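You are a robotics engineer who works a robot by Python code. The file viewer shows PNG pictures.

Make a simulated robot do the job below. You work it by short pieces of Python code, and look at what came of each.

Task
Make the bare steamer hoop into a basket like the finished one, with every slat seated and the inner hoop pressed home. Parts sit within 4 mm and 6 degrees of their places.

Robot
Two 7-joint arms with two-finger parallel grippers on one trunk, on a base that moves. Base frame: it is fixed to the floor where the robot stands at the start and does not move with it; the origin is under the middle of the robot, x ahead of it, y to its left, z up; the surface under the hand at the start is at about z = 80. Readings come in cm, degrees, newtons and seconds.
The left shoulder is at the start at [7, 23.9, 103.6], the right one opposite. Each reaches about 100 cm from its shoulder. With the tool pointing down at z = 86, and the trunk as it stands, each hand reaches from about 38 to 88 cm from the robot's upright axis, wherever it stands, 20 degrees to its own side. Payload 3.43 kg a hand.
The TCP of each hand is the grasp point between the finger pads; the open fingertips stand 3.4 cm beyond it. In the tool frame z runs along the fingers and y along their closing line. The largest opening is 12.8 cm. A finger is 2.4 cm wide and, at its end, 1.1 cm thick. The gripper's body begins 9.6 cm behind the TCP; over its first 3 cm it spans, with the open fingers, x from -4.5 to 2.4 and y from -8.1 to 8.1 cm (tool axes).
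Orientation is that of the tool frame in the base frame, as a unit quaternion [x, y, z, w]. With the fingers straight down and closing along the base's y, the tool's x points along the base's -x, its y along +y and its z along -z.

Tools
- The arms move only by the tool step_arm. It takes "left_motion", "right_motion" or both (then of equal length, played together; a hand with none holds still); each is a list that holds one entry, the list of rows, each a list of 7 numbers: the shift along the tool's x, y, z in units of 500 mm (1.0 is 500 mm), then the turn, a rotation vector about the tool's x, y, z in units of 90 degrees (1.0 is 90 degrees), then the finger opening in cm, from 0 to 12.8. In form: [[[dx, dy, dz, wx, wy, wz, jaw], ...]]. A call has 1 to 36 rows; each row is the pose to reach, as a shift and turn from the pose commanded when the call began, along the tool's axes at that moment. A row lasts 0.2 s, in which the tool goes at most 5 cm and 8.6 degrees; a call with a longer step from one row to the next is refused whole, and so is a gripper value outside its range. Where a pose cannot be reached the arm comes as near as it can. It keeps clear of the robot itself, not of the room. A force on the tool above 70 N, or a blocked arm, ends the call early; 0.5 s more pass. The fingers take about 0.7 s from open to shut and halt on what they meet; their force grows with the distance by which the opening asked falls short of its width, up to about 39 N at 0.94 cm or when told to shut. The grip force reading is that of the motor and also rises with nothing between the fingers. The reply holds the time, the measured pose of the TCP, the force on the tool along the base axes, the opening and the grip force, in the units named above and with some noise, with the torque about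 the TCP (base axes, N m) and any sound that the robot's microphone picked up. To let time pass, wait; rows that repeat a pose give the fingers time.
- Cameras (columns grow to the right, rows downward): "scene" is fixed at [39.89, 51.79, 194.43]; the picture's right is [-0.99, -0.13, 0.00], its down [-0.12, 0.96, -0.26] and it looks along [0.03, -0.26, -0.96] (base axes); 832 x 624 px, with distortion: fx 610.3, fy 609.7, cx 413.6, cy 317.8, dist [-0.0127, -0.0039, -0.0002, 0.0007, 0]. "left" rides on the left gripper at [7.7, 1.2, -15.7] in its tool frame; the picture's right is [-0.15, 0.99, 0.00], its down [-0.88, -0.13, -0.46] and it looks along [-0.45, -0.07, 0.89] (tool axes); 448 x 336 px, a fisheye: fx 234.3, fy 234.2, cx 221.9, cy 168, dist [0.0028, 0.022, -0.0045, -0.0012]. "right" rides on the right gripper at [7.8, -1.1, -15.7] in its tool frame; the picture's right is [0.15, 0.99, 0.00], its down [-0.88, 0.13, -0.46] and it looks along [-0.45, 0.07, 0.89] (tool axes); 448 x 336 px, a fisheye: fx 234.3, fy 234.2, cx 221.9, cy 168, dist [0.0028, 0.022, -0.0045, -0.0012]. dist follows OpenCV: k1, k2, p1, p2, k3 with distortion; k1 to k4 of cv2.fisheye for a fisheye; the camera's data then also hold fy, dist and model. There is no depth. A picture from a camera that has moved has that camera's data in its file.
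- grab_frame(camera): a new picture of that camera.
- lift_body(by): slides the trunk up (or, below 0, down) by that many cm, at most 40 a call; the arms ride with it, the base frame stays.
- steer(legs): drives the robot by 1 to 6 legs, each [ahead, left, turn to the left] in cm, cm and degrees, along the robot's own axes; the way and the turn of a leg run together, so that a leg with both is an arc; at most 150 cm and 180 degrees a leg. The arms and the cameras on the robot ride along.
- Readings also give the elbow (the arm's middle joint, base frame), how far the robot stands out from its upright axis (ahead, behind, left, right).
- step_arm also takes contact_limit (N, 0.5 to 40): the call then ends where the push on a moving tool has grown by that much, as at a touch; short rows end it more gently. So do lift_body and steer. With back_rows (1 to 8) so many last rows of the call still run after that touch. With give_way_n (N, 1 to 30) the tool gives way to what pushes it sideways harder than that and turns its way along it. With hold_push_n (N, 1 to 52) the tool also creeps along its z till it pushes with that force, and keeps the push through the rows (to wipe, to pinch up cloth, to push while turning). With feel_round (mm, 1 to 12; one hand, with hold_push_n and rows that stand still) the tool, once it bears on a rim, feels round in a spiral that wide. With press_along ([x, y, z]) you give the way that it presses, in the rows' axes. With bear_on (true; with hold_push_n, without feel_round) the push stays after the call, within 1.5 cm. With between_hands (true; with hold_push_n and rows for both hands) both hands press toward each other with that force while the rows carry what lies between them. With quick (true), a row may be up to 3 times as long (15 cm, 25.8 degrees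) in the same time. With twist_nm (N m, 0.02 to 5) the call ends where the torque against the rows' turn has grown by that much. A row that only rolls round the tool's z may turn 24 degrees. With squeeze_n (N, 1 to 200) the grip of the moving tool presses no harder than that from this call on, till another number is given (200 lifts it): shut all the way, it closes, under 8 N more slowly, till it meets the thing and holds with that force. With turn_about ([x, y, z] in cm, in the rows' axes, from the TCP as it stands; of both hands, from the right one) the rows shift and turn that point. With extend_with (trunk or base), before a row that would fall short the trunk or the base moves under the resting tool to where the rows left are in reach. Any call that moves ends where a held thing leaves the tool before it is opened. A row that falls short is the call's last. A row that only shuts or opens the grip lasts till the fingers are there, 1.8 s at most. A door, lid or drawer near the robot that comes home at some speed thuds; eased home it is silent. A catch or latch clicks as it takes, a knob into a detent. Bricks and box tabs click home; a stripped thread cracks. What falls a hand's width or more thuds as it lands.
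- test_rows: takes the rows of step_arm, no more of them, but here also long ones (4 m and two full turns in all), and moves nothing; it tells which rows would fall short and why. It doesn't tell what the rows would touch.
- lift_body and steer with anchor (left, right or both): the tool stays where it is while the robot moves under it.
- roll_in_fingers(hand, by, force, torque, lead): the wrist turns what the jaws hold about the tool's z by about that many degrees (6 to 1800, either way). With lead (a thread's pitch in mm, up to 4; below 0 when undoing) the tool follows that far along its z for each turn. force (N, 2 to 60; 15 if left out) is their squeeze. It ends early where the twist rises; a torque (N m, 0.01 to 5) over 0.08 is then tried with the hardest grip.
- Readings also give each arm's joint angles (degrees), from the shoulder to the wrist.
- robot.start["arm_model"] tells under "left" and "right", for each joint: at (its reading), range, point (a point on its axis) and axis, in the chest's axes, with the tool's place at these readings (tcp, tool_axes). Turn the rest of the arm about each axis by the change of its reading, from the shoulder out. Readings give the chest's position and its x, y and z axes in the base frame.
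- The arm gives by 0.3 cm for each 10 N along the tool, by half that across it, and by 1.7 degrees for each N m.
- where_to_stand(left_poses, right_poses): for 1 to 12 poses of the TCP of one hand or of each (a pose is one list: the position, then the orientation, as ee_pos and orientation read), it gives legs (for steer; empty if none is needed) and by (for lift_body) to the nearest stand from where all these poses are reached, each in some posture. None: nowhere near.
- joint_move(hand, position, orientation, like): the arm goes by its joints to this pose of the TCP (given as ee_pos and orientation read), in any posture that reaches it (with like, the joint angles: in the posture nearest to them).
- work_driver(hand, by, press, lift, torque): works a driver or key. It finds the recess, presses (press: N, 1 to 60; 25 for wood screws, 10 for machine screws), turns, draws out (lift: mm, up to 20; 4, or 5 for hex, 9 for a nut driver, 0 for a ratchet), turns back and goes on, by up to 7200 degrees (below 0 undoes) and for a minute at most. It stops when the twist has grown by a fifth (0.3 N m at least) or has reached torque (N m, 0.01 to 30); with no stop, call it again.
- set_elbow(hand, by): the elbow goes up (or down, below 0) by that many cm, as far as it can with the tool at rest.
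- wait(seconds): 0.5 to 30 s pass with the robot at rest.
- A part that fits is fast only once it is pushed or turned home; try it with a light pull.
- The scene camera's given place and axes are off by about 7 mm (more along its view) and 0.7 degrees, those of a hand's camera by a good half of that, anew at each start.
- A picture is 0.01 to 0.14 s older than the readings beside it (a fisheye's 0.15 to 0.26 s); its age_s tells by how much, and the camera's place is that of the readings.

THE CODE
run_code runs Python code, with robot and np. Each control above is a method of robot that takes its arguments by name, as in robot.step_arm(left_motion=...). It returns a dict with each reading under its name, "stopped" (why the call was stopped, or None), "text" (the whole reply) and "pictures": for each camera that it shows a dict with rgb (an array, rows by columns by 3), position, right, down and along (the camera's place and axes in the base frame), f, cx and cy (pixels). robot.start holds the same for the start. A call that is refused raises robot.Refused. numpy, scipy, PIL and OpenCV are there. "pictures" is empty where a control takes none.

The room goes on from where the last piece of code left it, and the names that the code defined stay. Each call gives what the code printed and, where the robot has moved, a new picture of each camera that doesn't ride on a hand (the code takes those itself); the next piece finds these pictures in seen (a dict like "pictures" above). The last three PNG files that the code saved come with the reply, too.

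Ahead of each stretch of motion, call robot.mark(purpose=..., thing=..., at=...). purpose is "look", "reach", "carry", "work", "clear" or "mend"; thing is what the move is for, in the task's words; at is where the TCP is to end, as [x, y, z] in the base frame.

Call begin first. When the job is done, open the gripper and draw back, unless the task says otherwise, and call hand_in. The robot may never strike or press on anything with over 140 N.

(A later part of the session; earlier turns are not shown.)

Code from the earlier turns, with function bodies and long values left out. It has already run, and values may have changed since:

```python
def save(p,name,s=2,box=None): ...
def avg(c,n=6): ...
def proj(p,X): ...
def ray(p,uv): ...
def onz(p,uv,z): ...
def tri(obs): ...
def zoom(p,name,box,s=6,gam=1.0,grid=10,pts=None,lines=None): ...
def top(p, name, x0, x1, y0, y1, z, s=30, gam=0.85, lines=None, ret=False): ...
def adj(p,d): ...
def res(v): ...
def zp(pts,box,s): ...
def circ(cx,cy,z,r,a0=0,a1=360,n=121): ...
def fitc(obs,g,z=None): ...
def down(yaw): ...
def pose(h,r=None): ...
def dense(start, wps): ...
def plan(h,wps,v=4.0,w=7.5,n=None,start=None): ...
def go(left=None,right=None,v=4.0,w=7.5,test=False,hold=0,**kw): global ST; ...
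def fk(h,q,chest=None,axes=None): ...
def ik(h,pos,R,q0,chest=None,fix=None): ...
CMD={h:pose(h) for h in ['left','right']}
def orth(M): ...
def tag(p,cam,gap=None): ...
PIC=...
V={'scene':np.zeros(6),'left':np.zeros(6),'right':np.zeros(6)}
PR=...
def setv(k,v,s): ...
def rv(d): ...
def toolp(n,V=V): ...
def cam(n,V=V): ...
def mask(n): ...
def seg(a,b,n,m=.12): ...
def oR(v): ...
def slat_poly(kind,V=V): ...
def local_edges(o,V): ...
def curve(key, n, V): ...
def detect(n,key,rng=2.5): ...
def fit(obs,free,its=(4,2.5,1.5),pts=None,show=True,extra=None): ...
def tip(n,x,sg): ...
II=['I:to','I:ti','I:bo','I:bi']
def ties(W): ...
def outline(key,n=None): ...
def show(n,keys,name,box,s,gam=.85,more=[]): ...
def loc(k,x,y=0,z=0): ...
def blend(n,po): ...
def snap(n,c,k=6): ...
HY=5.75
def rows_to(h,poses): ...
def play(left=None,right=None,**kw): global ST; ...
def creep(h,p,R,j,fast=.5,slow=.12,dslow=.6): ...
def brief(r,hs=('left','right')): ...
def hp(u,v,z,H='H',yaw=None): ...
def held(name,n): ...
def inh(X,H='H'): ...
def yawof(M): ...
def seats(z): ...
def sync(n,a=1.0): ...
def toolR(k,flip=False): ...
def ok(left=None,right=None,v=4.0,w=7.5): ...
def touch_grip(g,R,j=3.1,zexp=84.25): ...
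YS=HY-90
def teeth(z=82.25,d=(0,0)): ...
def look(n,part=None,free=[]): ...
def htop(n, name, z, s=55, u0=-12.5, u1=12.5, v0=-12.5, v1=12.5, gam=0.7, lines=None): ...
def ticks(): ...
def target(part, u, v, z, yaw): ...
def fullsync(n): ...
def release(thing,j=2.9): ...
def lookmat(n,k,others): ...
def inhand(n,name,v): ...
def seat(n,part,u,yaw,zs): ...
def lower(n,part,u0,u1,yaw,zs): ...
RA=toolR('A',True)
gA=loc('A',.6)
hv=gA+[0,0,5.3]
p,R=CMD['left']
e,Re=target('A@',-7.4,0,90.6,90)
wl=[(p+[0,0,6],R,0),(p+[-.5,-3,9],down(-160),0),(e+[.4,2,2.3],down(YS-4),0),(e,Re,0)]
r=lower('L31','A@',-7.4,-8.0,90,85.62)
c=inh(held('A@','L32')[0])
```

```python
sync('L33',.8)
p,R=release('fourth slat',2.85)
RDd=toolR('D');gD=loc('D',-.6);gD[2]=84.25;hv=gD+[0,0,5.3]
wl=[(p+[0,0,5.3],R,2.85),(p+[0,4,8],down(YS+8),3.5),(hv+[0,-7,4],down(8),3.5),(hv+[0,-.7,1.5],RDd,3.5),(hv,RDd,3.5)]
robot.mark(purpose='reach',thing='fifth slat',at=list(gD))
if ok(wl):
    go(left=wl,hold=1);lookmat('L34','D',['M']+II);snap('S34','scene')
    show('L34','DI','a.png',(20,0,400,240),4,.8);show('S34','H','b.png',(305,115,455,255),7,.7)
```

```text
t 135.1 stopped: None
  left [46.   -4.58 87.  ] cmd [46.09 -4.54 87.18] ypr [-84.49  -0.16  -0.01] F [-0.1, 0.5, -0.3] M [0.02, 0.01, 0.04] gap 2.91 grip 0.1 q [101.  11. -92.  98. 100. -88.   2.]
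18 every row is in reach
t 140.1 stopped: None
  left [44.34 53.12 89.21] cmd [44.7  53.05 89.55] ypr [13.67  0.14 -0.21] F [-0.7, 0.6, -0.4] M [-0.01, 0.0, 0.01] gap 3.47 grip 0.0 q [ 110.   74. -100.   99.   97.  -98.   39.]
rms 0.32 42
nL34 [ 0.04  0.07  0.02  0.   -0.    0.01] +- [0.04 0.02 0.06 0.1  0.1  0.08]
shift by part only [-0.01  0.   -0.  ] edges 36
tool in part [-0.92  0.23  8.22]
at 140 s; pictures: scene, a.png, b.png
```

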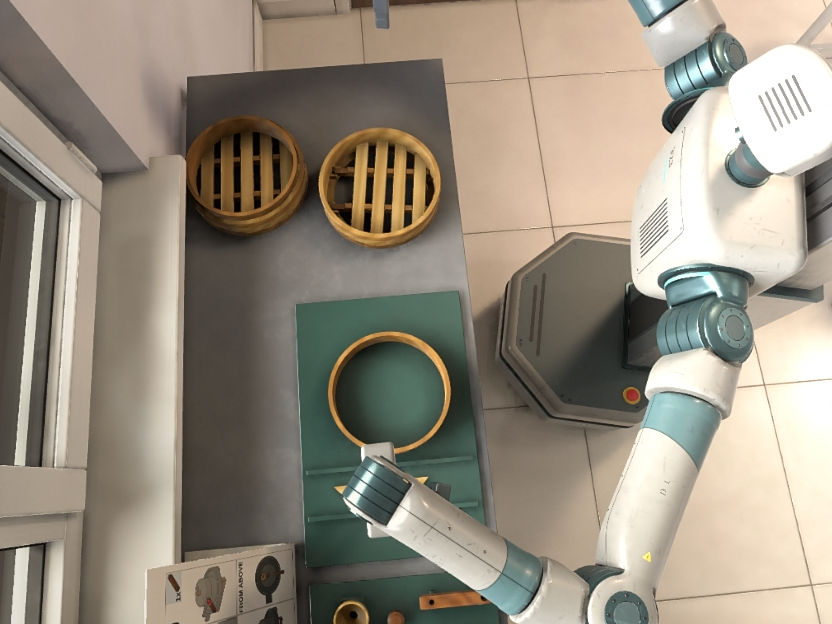

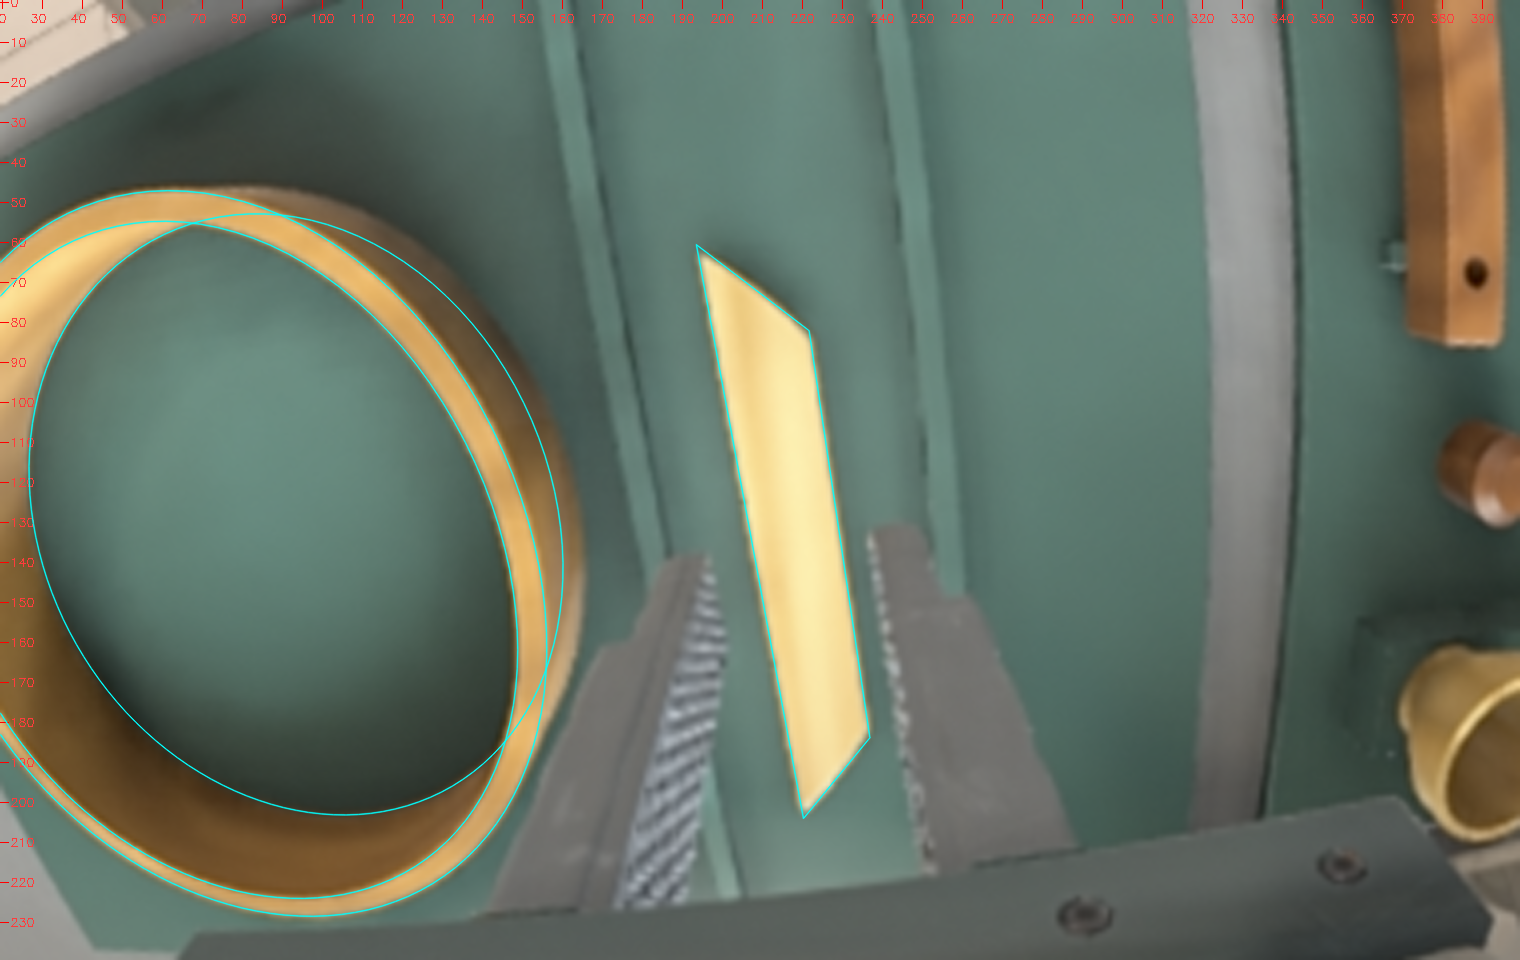

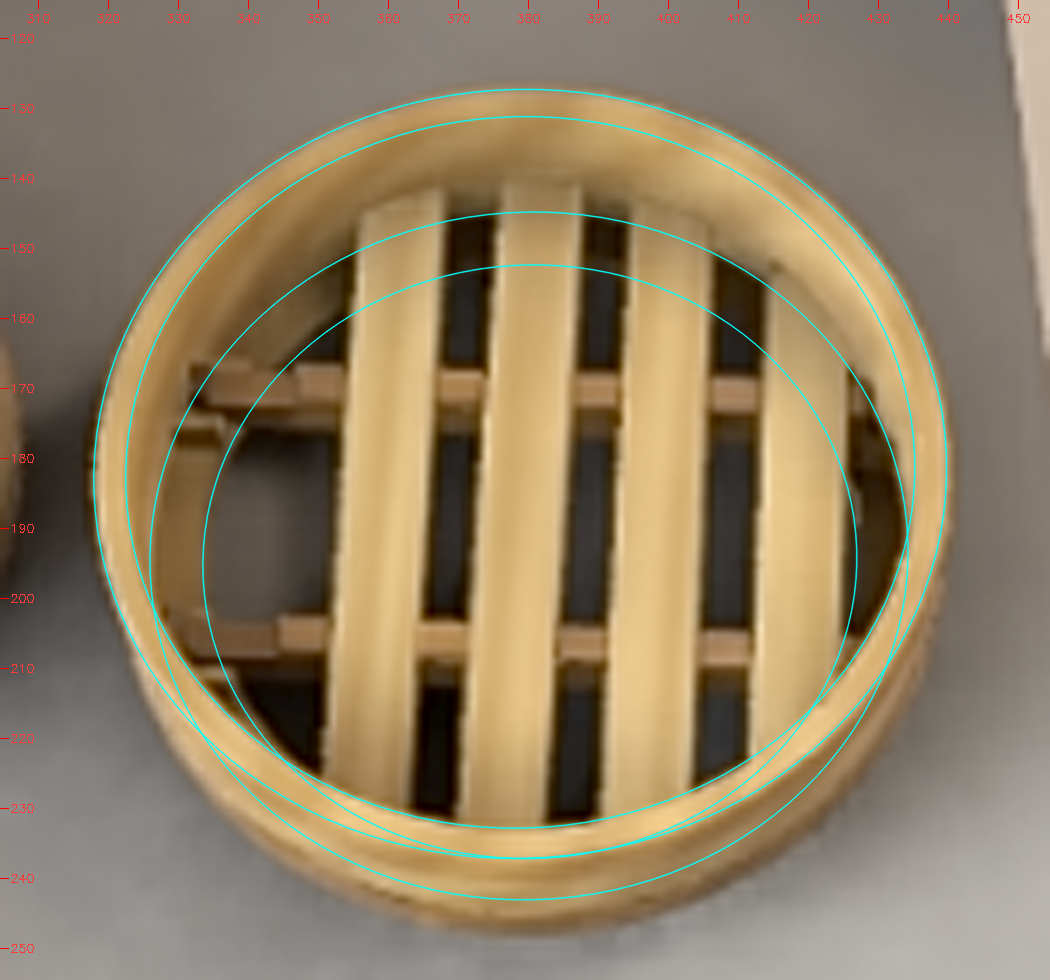

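```python
sync('L34')
assert touch_grip(gD,RDd,3.5)
inhand('L35','D@',[.6,0,-3.2,0,0,0])
p,R=CMD['left'];e,Re=target('D@',7.4,0,90.6,-90)
robot.mark(purpose='carry',thing='fifth slat',at=list(target('D@',8,0,85.62,-90)[0]))
wl=[(p+[0,0,6],R,0),(p+[1,-3,9.5],down(10),0),(e+[-1,4,3],down(YS+3),0),(e,Re,0)]
HH=['H:to','H:bo']
if ok(wl):
    go(left=wl,hold=1);look('L36','D@')
    show('L36',['H','D@'],'a.png',(20,0,300,230),6,.7)
    htop('L36','b.png',82.25,70,-11.5,11.5,-6,6,lines=ticks())
```

```text
t 144.3 stopped: stopped in row 18 (left hand): the force on the tool changed by as much as was asked; the commanded pose now lies on the row's line, as far along as the tool got
  left [44.79 53.   84.2 ] cmd [44.79 53.   84.2 ] ypr [13.78  0.01 -0.11] F [-0.8, 0.9, 1.1] M [0.05, -0.03, -0.02] gap 3.52 grip 0.5 q [ 105.   74. -101.   99.   94.  -92.   39.]
   stopped in row 18 (left hand) the force on the tool changed by as much as was asked; the commanded pose now lies on the row's line, as far along as the tool got
t 145.6 stopped: None
  left [44.8  52.99 84.2 ] cmd [44.7  53.05 84.2 ] ypr [13.67  0.13 -0.1 ] F [0.4, -0.9, 0.8] M [-0.04, -0.01, -0.01] gap 2.27 grip 26.8 q [ 105.   74. -101.   99.   94.  -92.   39.]
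   left_mean force [0.07, -0.03, 1.02]
   right_mean force [0.17, 0.03, -0.07]
rms 0.41 22
D@ [ 0.57 -0.03 -3.21 -0.24 -0.    0.  ] +- [0.04 0.02 0.05 0.17 0.01 0.01]
19 every row is in reach
t 150.7 stopped: None
  left [61.63 -3.02 90.45] cmd [61.4  -2.99 90.6 ] ypr [-83.68   0.15   0.17] F [-0.2, 0.1, 0.1] M [0.02, -0.02, -0.01] gap 2.27 grip 26.7 q [101.   4. -92.  61.  99. -94. -26.]
rms 0.47 36
nL36 [ 0.17 -0.24  0.   -0.   -0.02  0.02] +- [0.02 0.03 0.04 0.1  0.09 0.1 ]
part in hoop [ 7.66 -0.3  87.28] yaw -89.69 pitch -0.17 tool [61.68 -3.27 90.49]
at 151 s; pictures: scene, a.png, b.png
```

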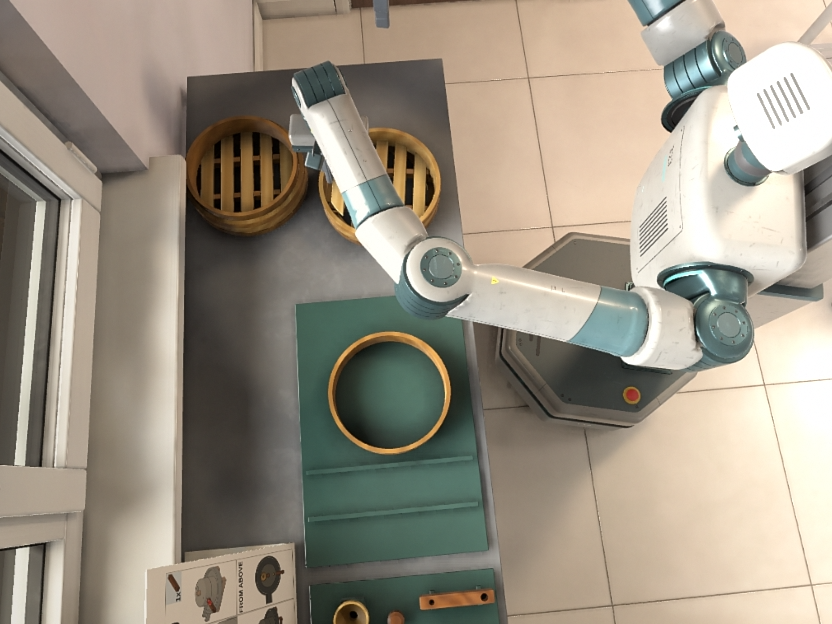

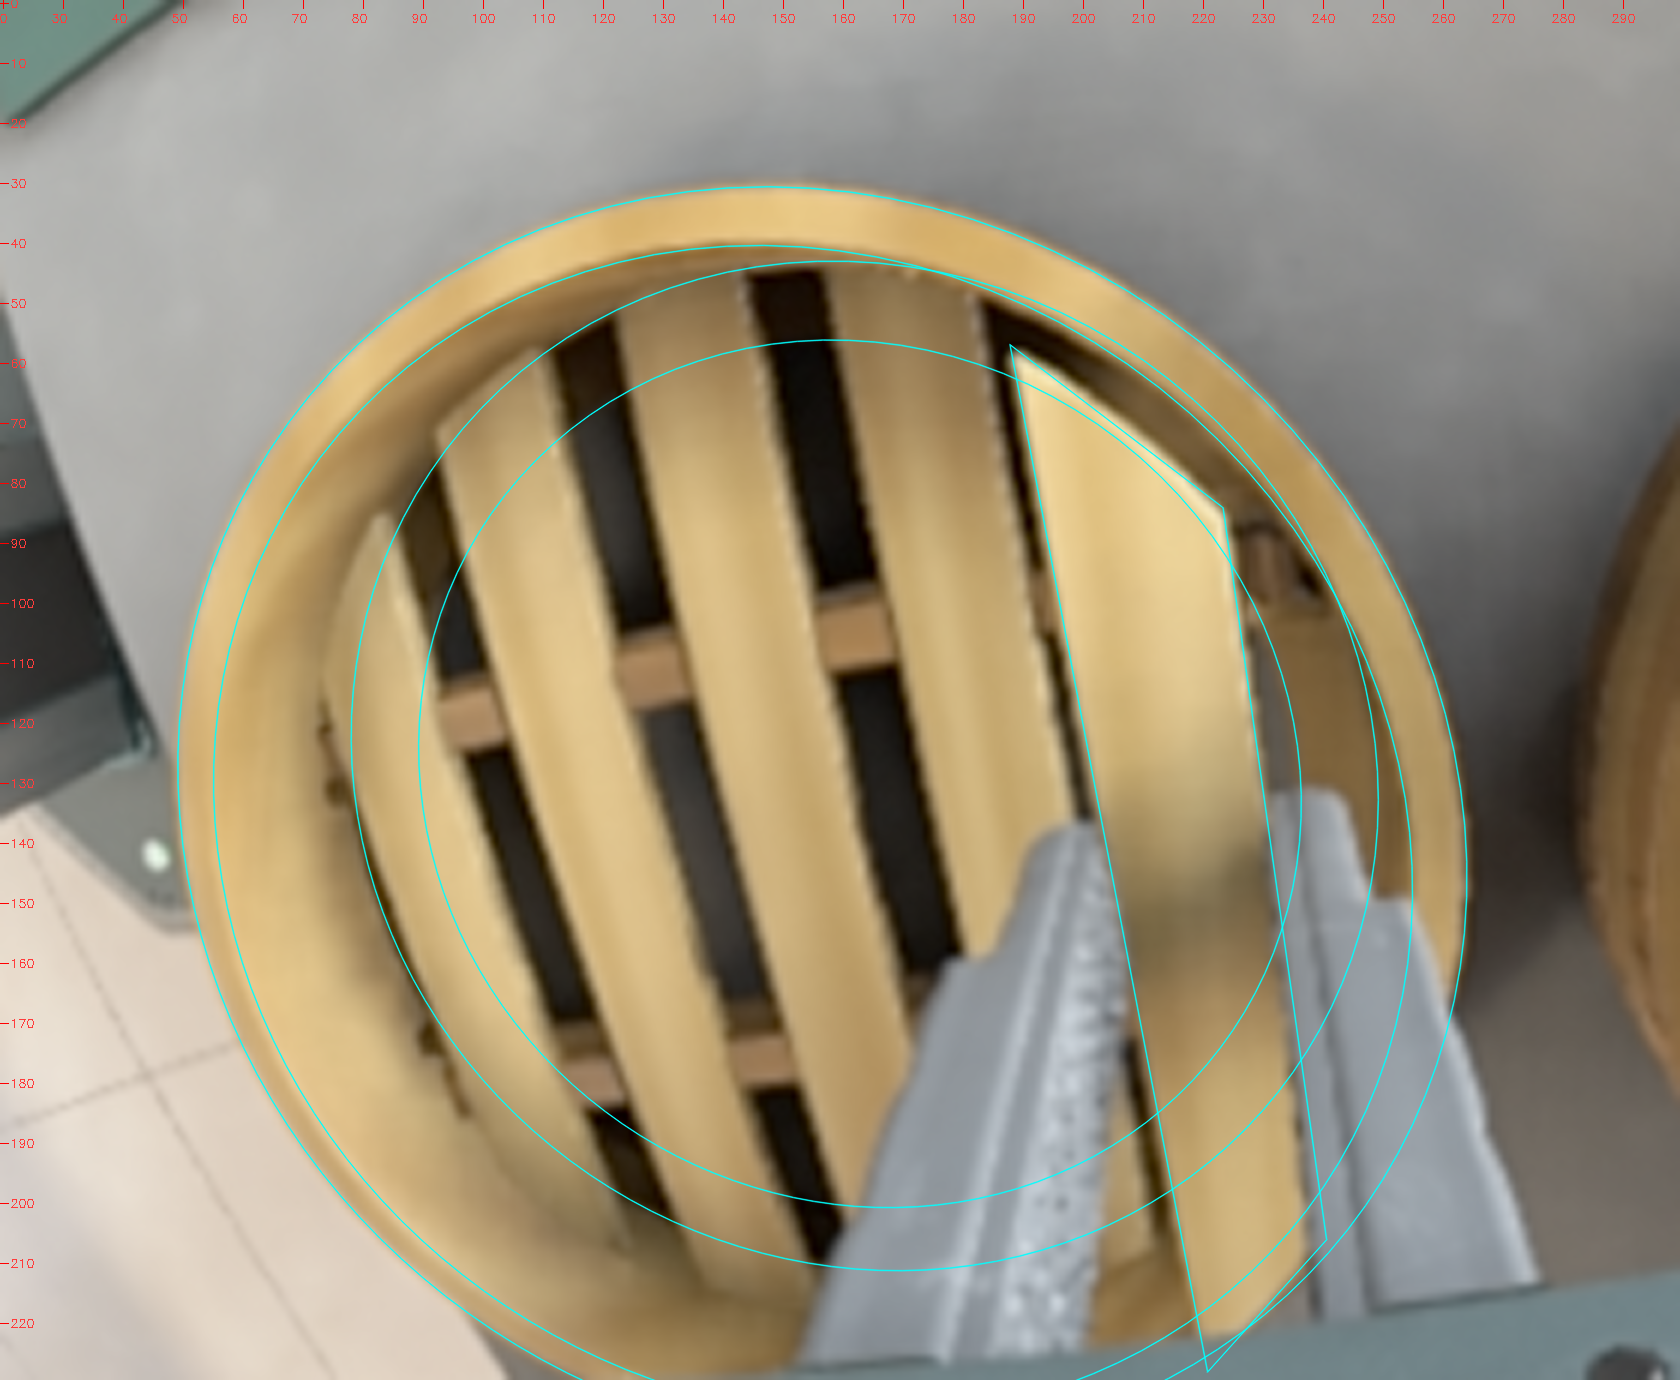

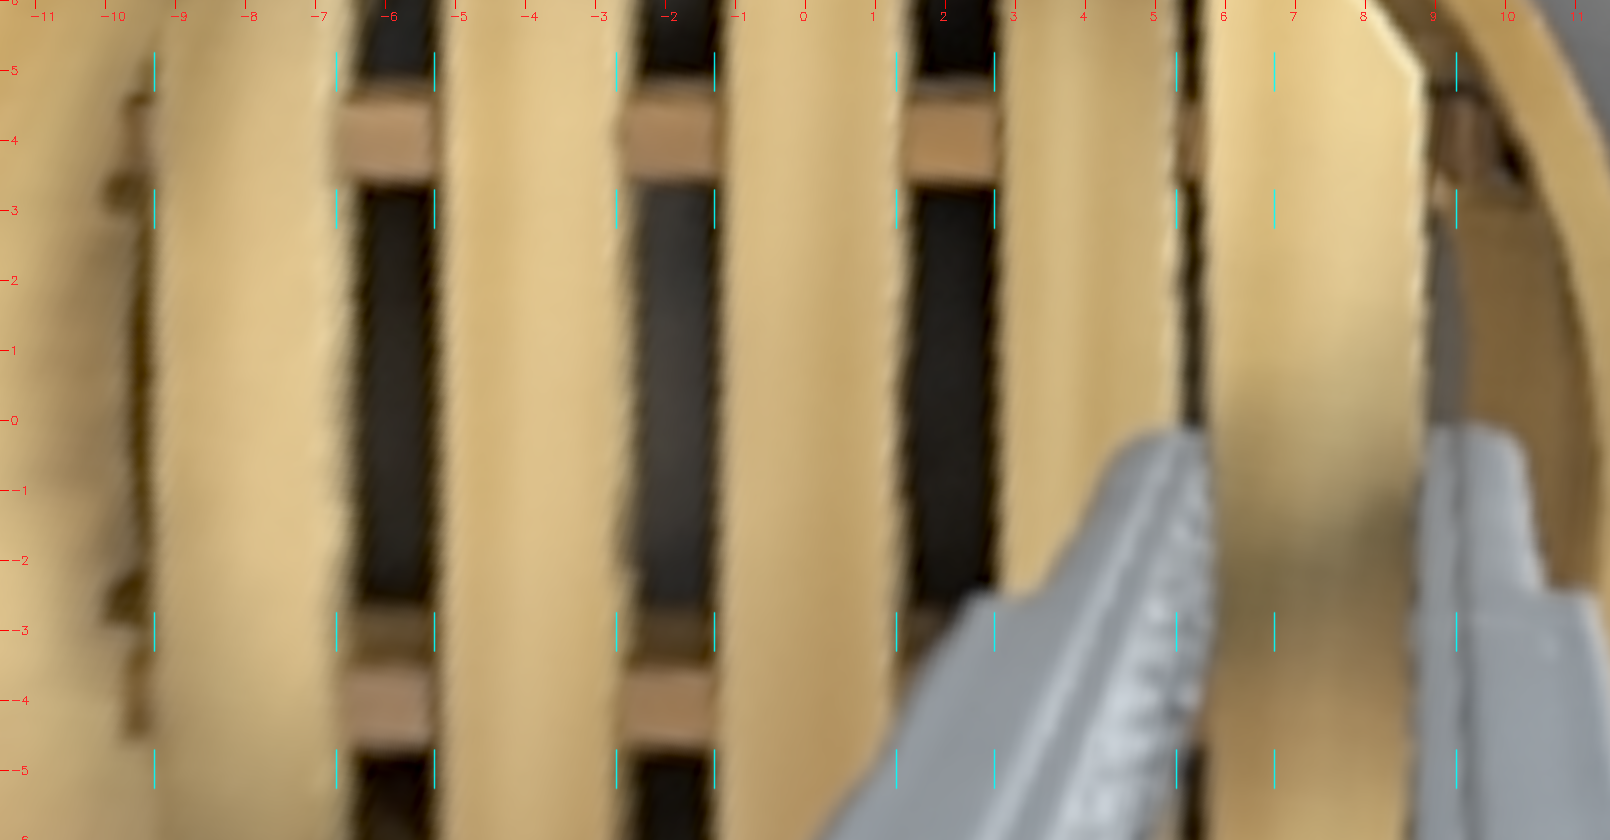

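```python
r=lower('L36','D@',7.55,8.04,-90,85.62);look('L37','D@')
c=inh(held('D@','L37')[0])
if not r['stopped'] and abs(c[0]-8.06)<.25:
    seat('L37','D@',8.06,-90,85.62);look('L38','D@')
    show('L38',['D@'],'a.png',(0,0,300,230),5,.7)
    htop('L38','b.png',82.25,70,-11.5,11.5,-6,6,lines=ticks())
```

```text
t 153.2 stopped: None
  left [61.96 -2.64 86.76] cmd [62.04 -2.92 86.62] ypr [-84.25  -0.25   0.07] F [-1.0, -0.6, 1.1] M [0.03, -0.02, 0.03] gap 2.27 grip 26.6 q [ 98.   5. -92.  63.  97. -92. -26.]
rms 0.44 30
nL37 [ 0.03 -0.17  0.05  0.01  0.01  0.01] +- [0.02 0.02 0.04 0.1  0.09 0.1 ]
part in hoop [ 7.95  0.14 83.58] yaw -90.1 pitch 0.23 tool [61.93 -2.78 86.78]
t 156.0 stopped: stopped in row 12 (left hand): the force on the tool changed by as much as was asked; the commanded pose now lies on the row's line, as far along as the tool got
  left [62.   -2.83 85.63] cmd [62.   -2.83 85.63] ypr [-84.25  -0.17   0.15] F [-0.4, 0.5, 1.1] M [0.04, 0.01, 0.02] gap 2.27 grip 26.7 q [ 97.   4. -92.  62.  96. -91. -27.]
   stopped in row 12 (left hand) the force on the tool changed by as much as was asked; the commanded pose now lies on the row's line, as far along as the tool got
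rms 0.38 27
nL38 [ 0.04 -0.09 -0.05  0.02 -0.04  0.01] +- [0.02 0.02 0.04 0.1  0.09 0.1 ]
part in hoop [ 8.05 -0.08 82.42] yaw -90.2 pitch 0.18 tool [62.04 -2.99 85.63]
at 156 s; pictures: scene, a.png, b.png
```

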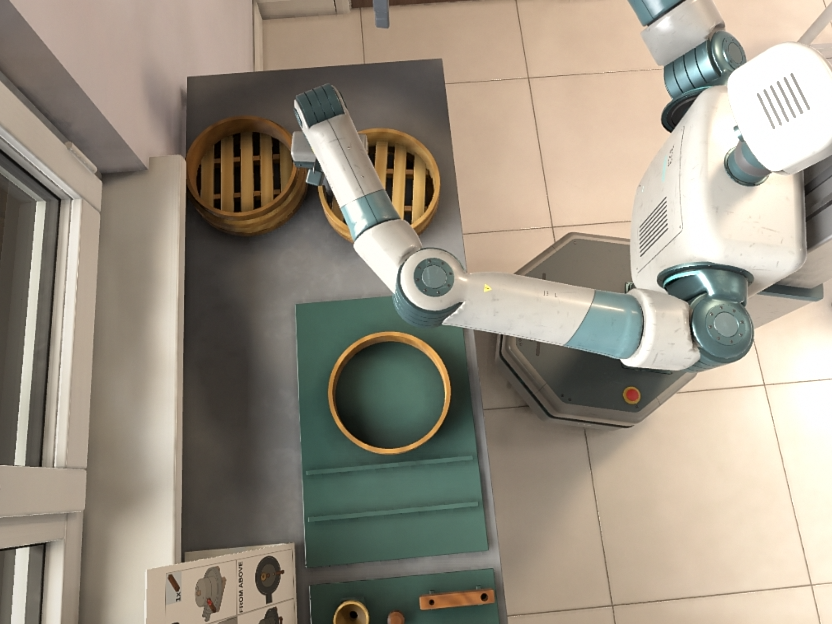

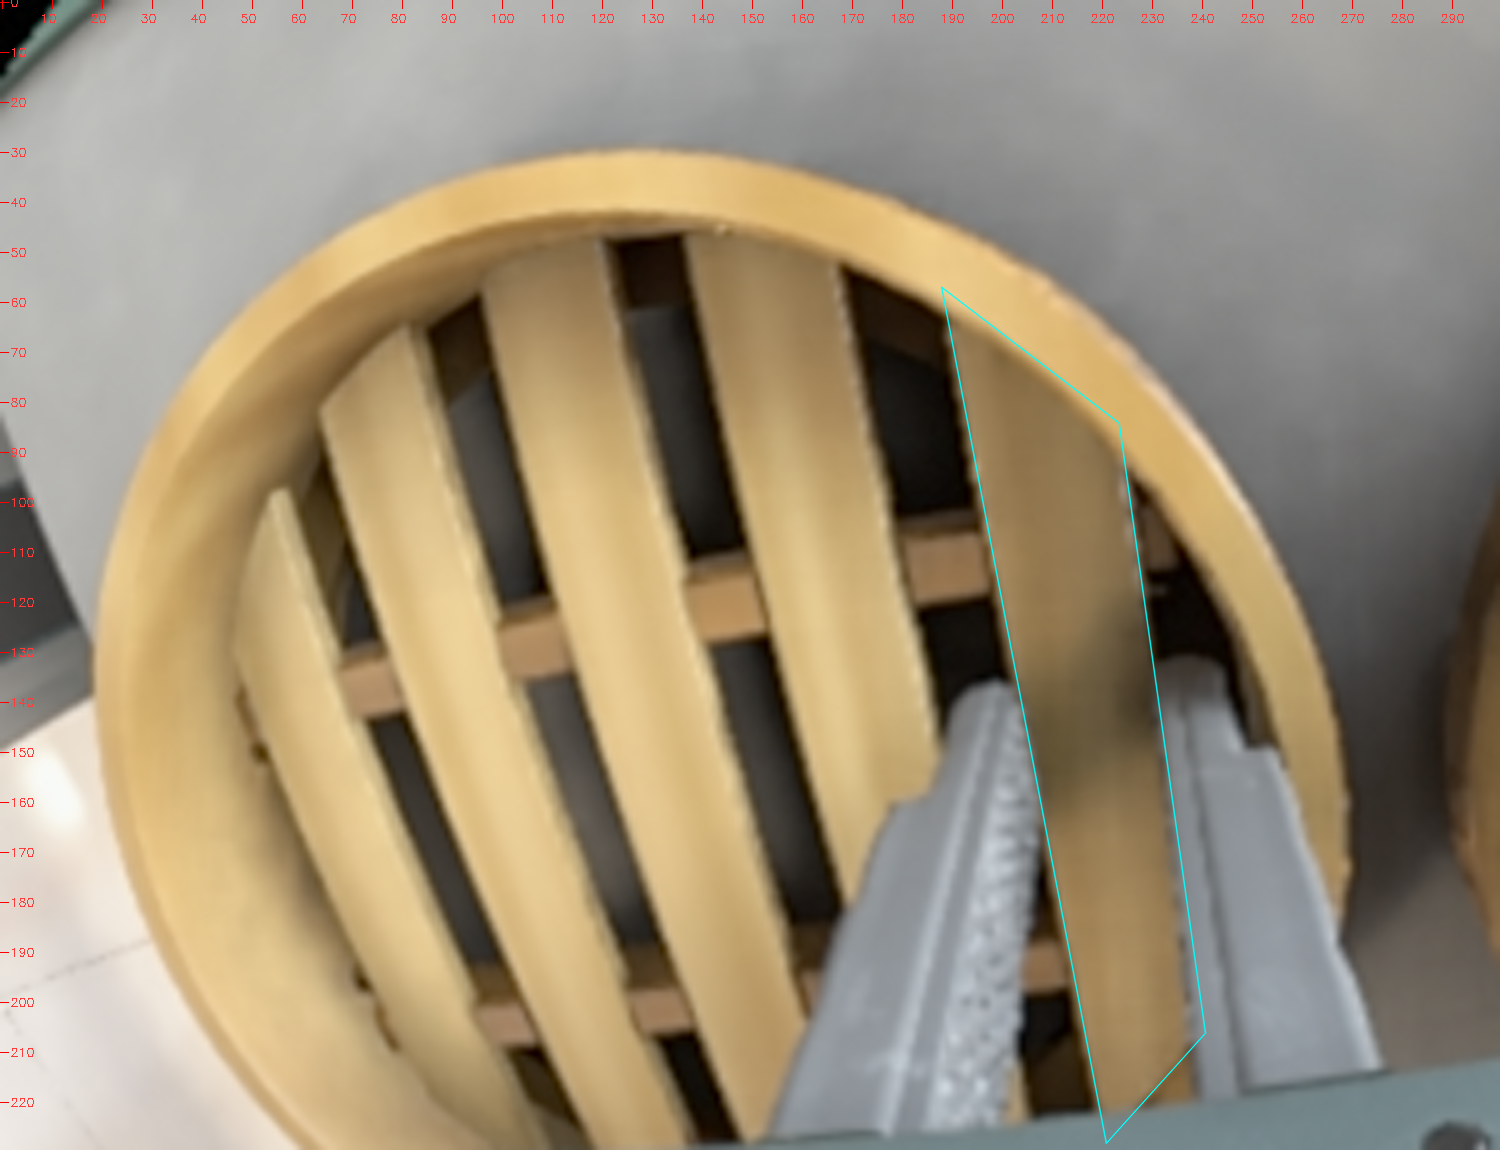

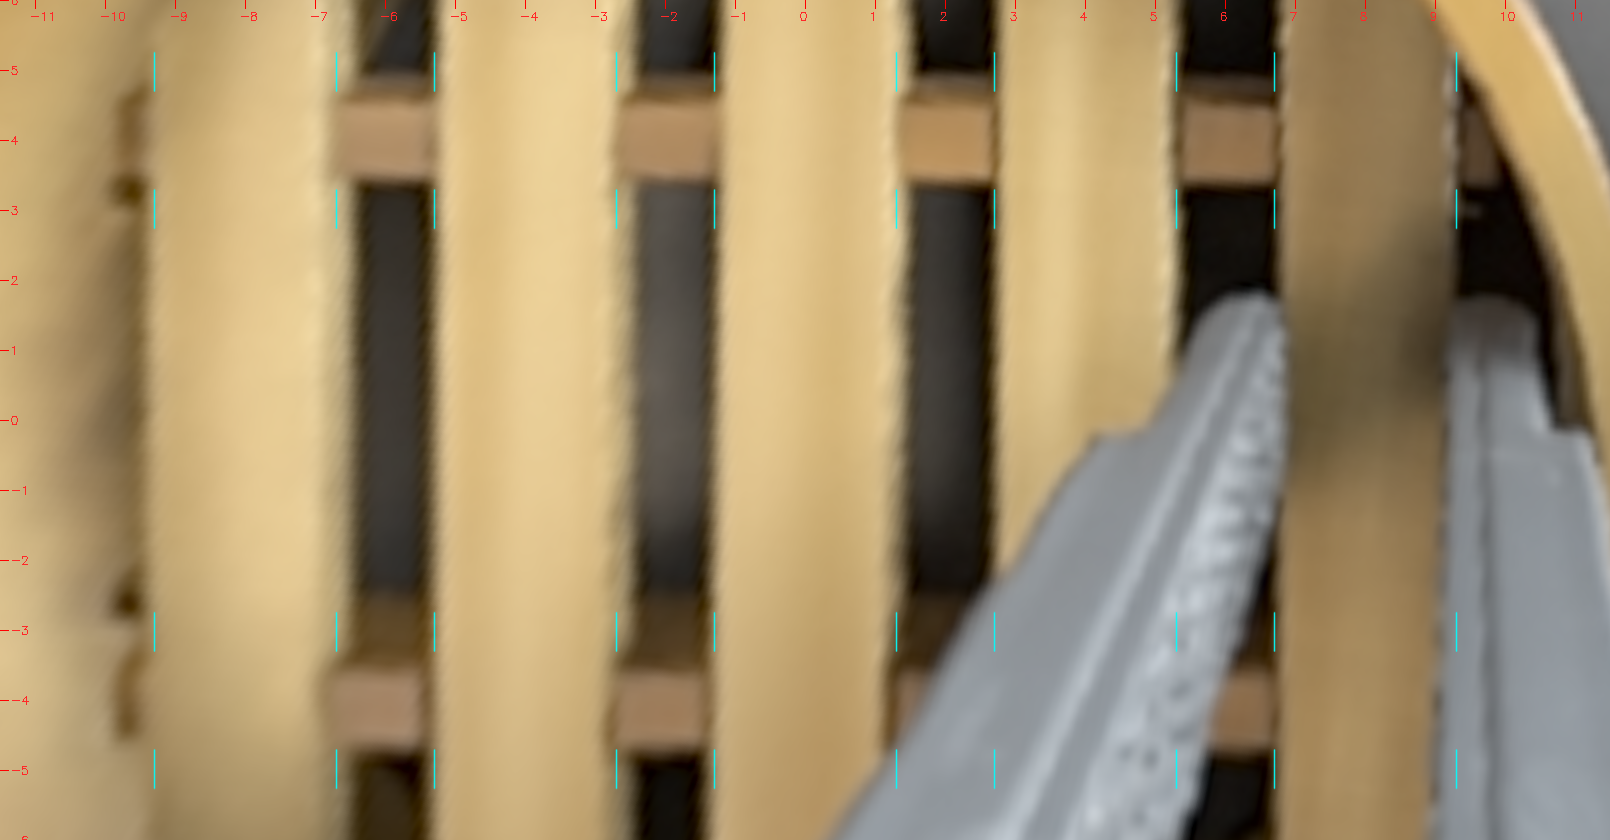

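```python
sync('L38',.8)
p,R=release('fifth slat',2.85)
RI=down(HY);gI=hp(0,10.55,87.65,'I');hv=gI+[0,0,3.5]
wl=[(p+[0,0,5.3],R,2.85),(p+[-1.5,4,8],down(YS+8),2.85),(hv+[1.5,-5,2.8],down(HY-4),2.85),(hv+[.1,-.4,1.2],RI,2.85),(hv,RI,2.85)]
robot.mark(purpose='reach',thing='inner hoop',at=list(gI))
if ok(wl):
    go(left=wl,hold=1);snap('L39','left');PR['nL39']=PR['nL34'];snap('S39','scene',10);snap('R39','right')
    fit({'L39':II},['nL39'],its=(4,1.5));print(inh(toolp('L39')[0],'I'))
    show('L39','I','a.png',(20,0,300,240),5,.8);show('S39','','b.png',(180,105,450,260),6,.7);show('R39','','c.png',(295,50,435,200),8,.7)
```

```text
t 157.5 stopped: None
  left [62.05 -2.89 87.19] cmd [62.05 -2.98 87.23] ypr [-84.32  -0.17   0.15] F [0.7, -0.3, -0.7] M [0.0, -0.01, -0.01] gap 2.89 grip 0.0 q [ 98.   4. -91.  62.  97. -93. -27.]
16 every row is in reach
t 161.9 stopped: None
  left [45.37 47.12 90.79] cmd [45.16 46.79 91.15] ypr [ 5.27  0.01 -0.11] F [0.3, 0.4, 0.5] M [-0.01, 0.02, 0.0] gap 2.89 grip 0.0 q [ 107.   69.  -94.  102.   98. -100.   39.]
rms 0.28 73
nL39 [-0.    0.06  0.01  0.01  0.02  0.  ] +- [0.03 0.02 0.04 0.09 0.09 0.1 ]
[ 0.18687472 10.89277689 90.92144077]
at 162 s; pictures: scene, a.png, b.png, c.png
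```

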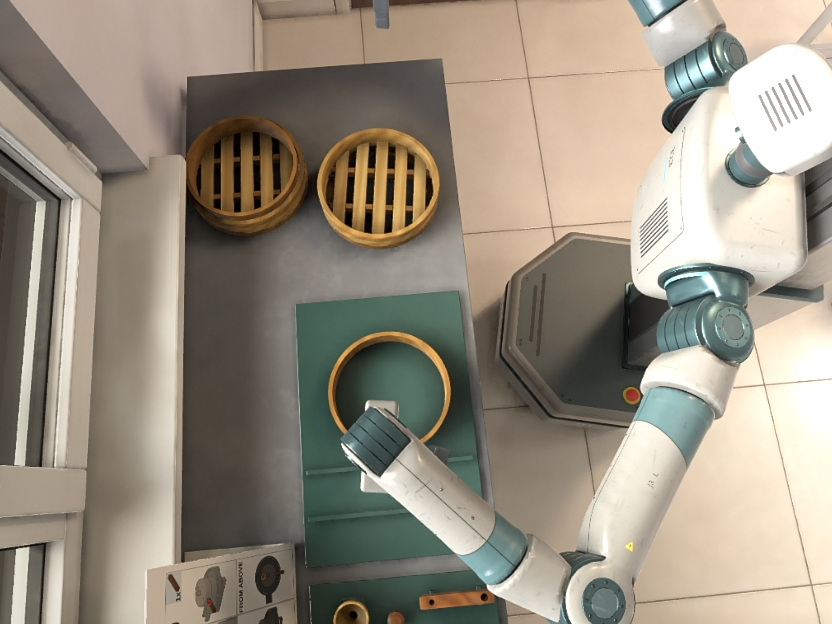

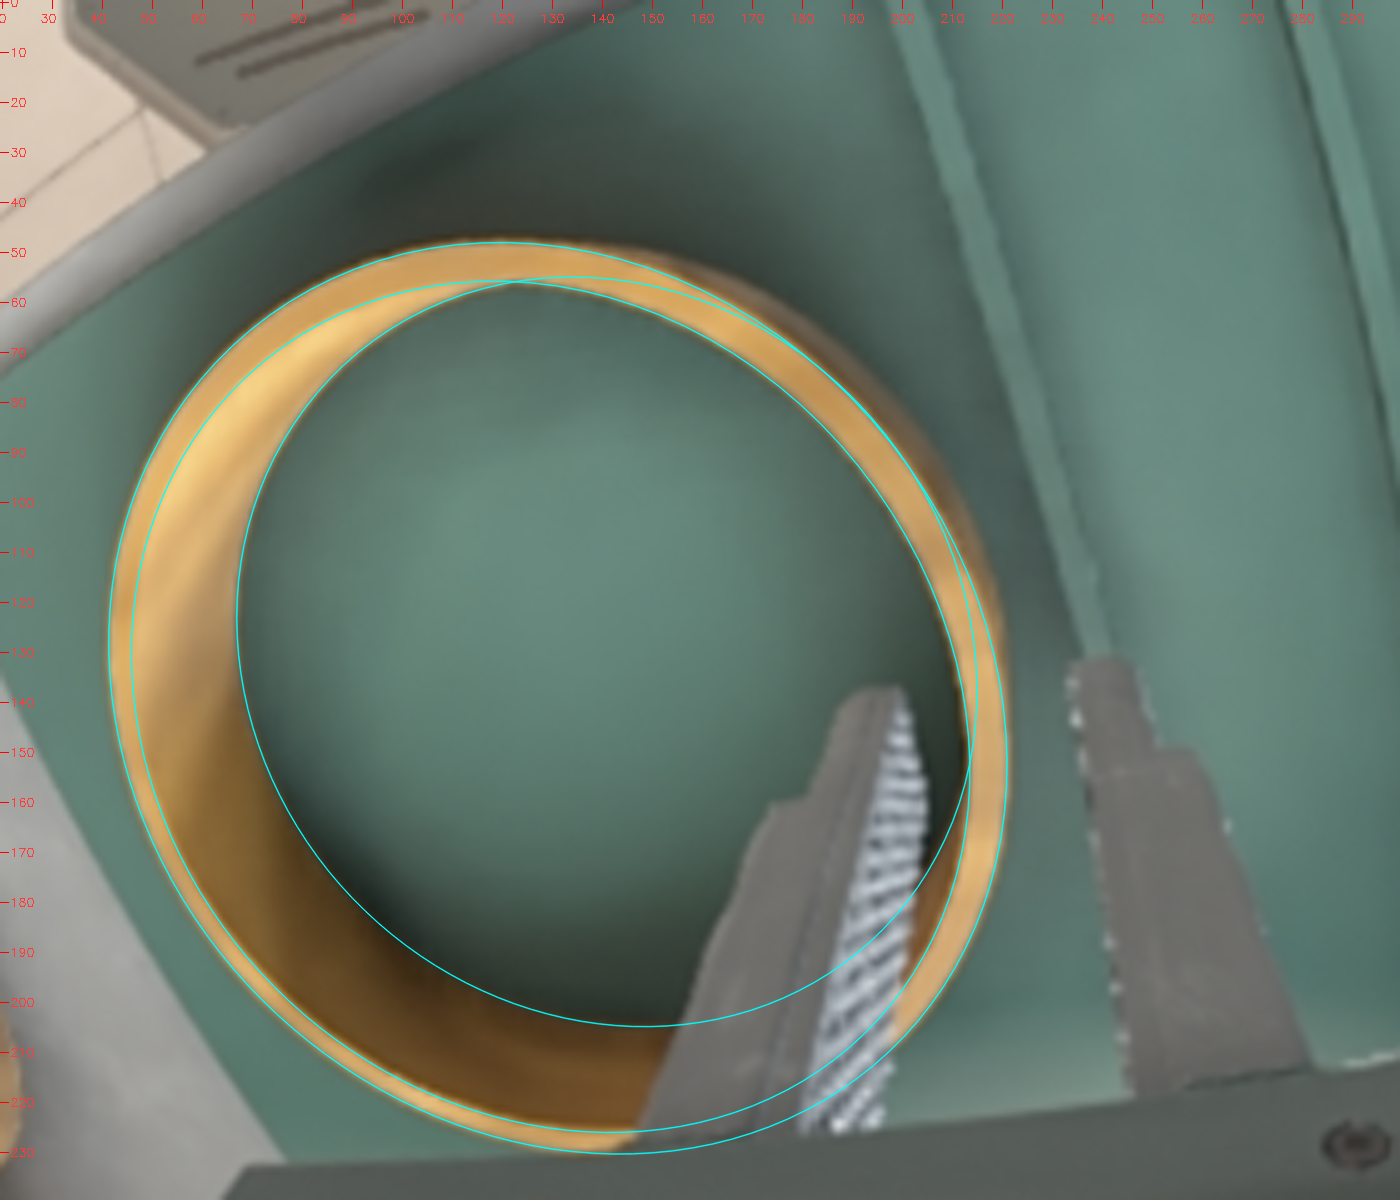

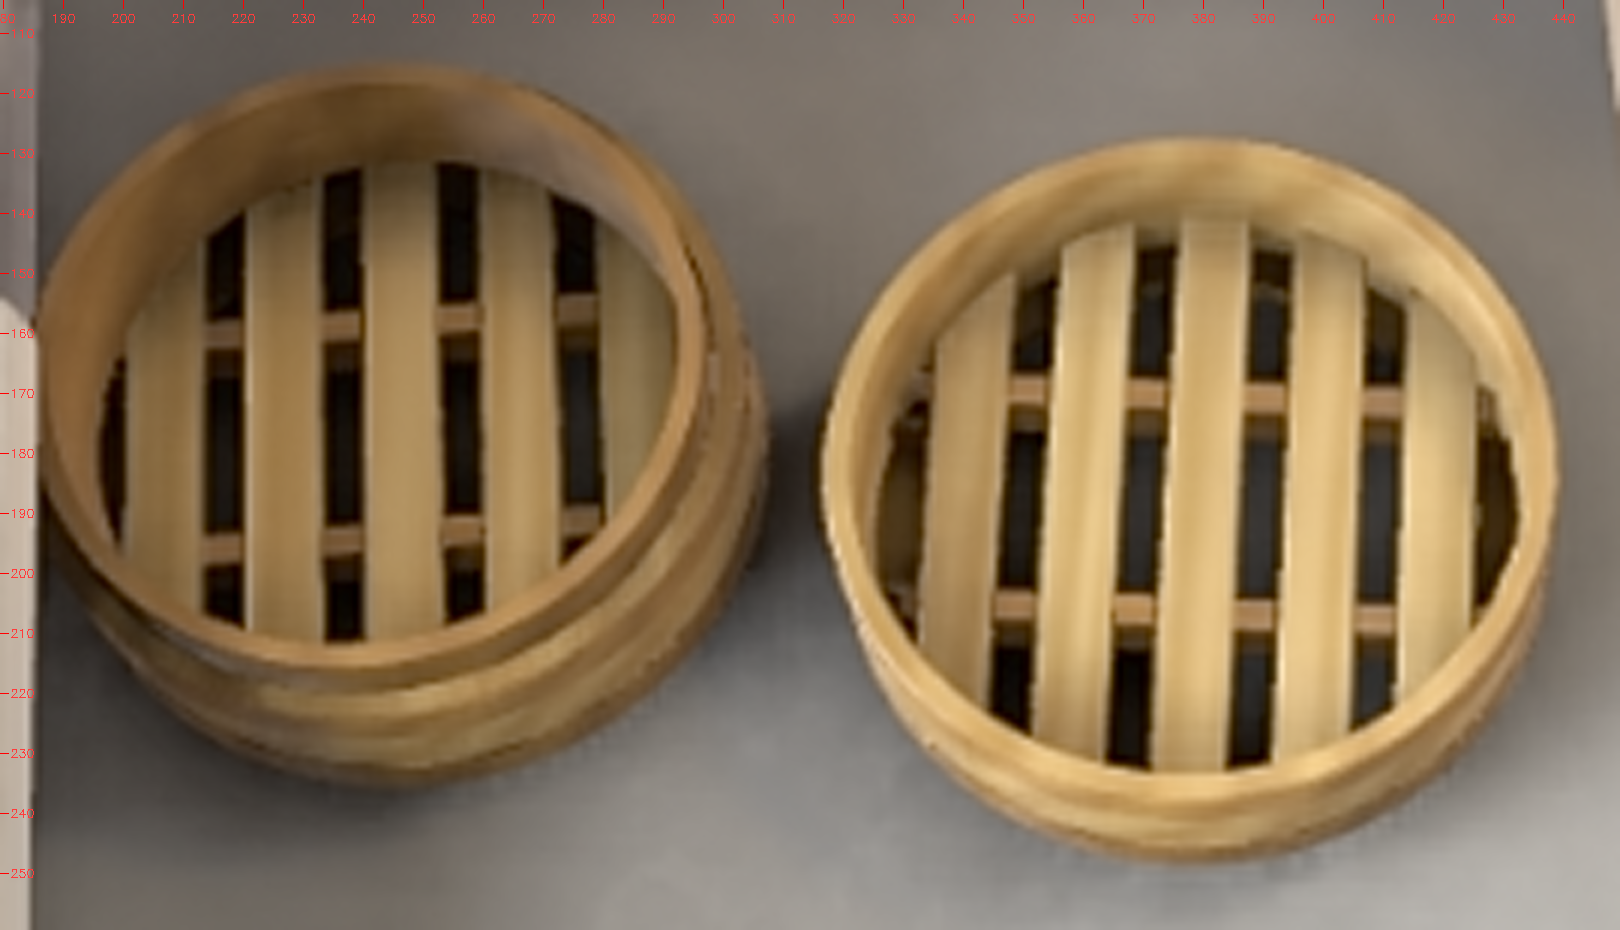

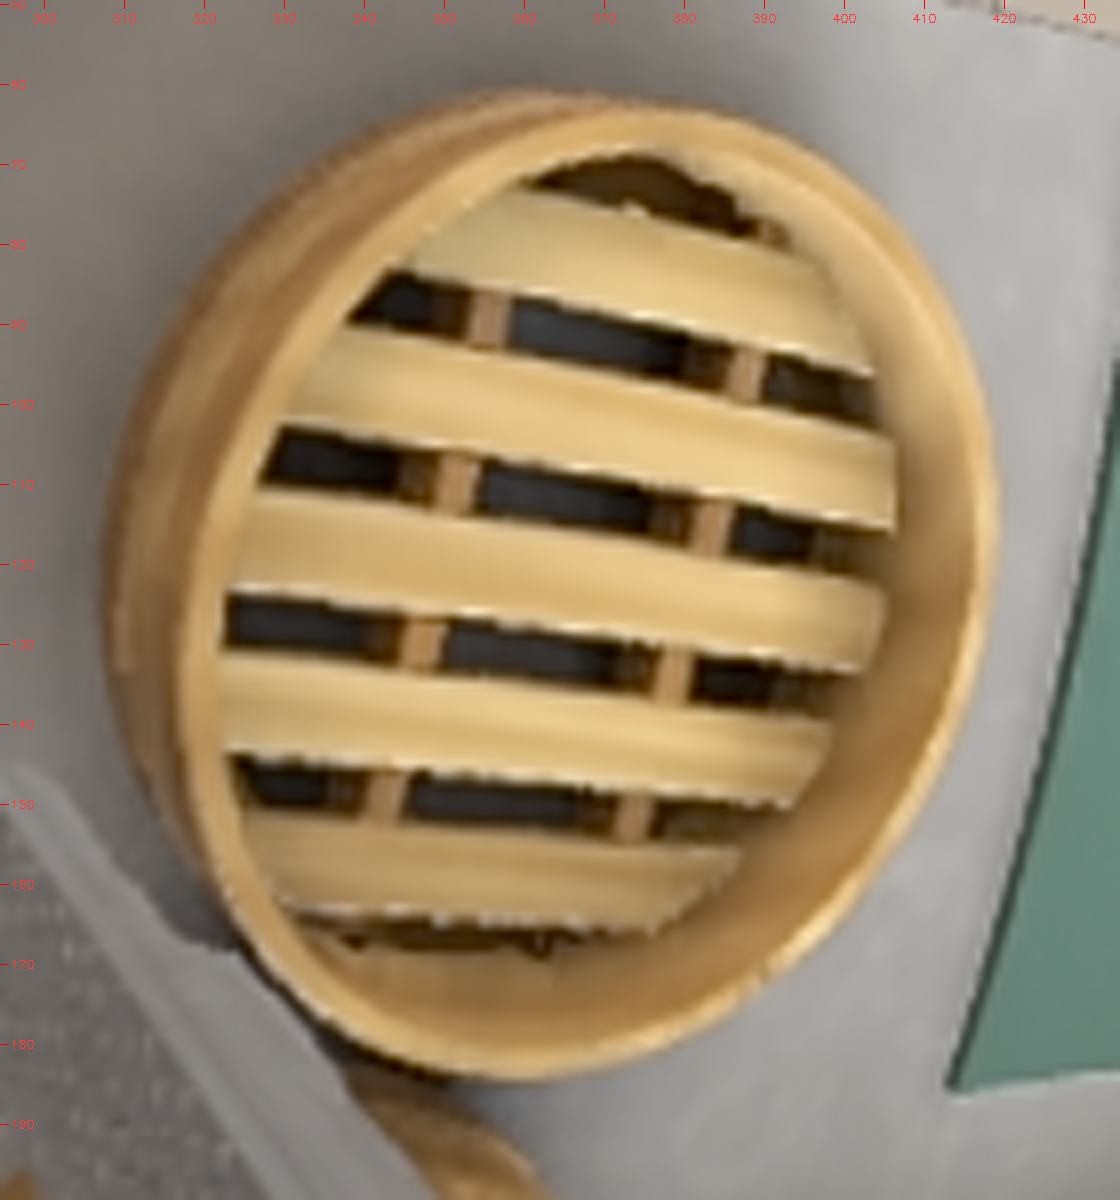

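```python
H0=V['H'].copy();PRH=PR['H']
PR['H']=(H0.copy(),np.array([1,1,.001,.001,.001,.001]));out={}
PIC['R39']['occ']=[]
for n in ['S1','S14','S34','S39']:
    V['H']=H0.copy();fit({n:HH},['H'],its=(2,1.5),show=False);out[n]=V['H'][:2]-H0[:2]
PIC['R39']['tt']=np.mean([PIC[n]['tt'] for n in['R6','R7','R13','R16','R39']],0);PIC['R39']['tR']=orth(np.mean([PIC[n]['tR'] for n in['R6','R7','R13','R16','R39']],0))
V['H']=H0.copy();fit({'R39':HH},['H'],its=(2,1.5),show=False);out['R39']=V['H'][:2]-H0[:2]
print(out)
V['H']=H0.copy()
# radii checks
def radial(n,key):
    okk,uv,nn,wt=detect(n,key,2.5);X,N=curve(key,n,V);v=V[key.split(':')[0]]
    if okk.sum()==0: return None
    Y=onz(cam(n),uv[okk],X[0,2]);rr=np.linalg.norm(Y[:,:2]-v[:2],axis=1);return okk.sum(),np.median(rr).round(2),rr.std().round(2)
for n in ['L2','L3','L4','L8','L14','L19','L29','L34','L39']: print(n,[radial(n,k) for k in II])
V['H'][:2]=H0[:2]+out['S39']-out['S1'];print(V['H'])
zoom(PIC['L15'],'a.png',(225,0,345,150),8,.7);zoom(PIC['L29'],'b.png',(0,60,190,230),6,.7)
```

```text
{'S1': array([-0.01028923, -0.01184889]), 'S14': array([-0.0094009 , -0.05477427]), 'S34': array([-0.06433492, -0.01817278]), 'S39': array([0.17450337, 0.12199034]), 'R39': array([0.22181731, 0.00499557])}
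L2 [(np.int64(21), np.float64(10.94), np.float64(0.15)), (np.int64(14), np.float64(10.18), np.float64(0.01)), (np.int64(9), np.float64(10.88), np.float64(0.03)), (np.int64(20), np.float64(10.17), np.float64(0.03))]
L3 [(np.int64(9), np.float64(10.93), np.float64(0.07)), (np.int64(10), np.float64(10.18), np.float64(0.05)), (np.int64(7), np.float64(10.82), np.float64(0.04)), (np.int64(13), np.float64(10.23), np.float64(0.03))]
L4 [(np.int64(8), np.float64(10.92), np.float64(0.2)), (np.int64(9), np.float64(10.18), np.float64(0.01)), (np.int64(6), np.float64(10.79), np.float64(0.05)), (np.int64(12), np.float64(10.23), np.float64(0.05))]
L8 [(np.int64(14), np.float64(10.93), np.float64(0.04)), (np.int64(10), np.float64(10.18), np.float64(0.01)), (np.int64(7), np.float64(10.84), np.float64(0.03)), (np.int64(13), np.float64(10.19), np.float64(0.02))]
L14 [(np.int64(18), np.float64(10.93), np.float64(0.04)), (np.int64(8), np.float64(10.16), np.float64(0.01)), (np.int64(1), np.float64(10.93), np.float64(0.0)), (np.int64(18), np.float64(10.18), np.float64(0.02))]
L19 [(np.int64(8), np.float64(10.94), np.float64(0.11)), (np.int64(8), np.float64(10.18), np.float64(0.02)), (np.int64(11), np.float64(10.82), np.float64(0.04)), (np.int64(8), np.float64(10.21), np.float64(0.03))]
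L29 [(np.int64(15), np.float64(10.94), np.float64(0.11)), (np.int64(12), np.float64(10.19), np.float64(0.02)), (np.int64(11), np.float64(10.79), np.float64(0.04)), (np.int64(23), np.float64(10.19), np.float64(0.03))]
L34 [(np.int64(22), np.float64(10.96), np.float64(0.03)), (np.int64(14), np.float64(10.18), np.float64(0.05)), (np.int64(10), np.float64(10.82), np.float64(0.04)), (np.int64(25), np.float64(10.22), np.float64(0.06))]
L39 [(np.int64(27), np.float64(10.93), np.float64(0.02)), (np.int64(12), np.float64(10.18), np.float64(0.01)), (np.int64(8), np.float64(10.88), np.float64(0.02)), (np.int64(19), np.float64(10.19), np.float64(0.02))]
[54.25356237 -4.15954889 85.48286381 -0.00000002  0.00019774 -0.00036706]
at 162 s; pictures: a.png, b.png
```

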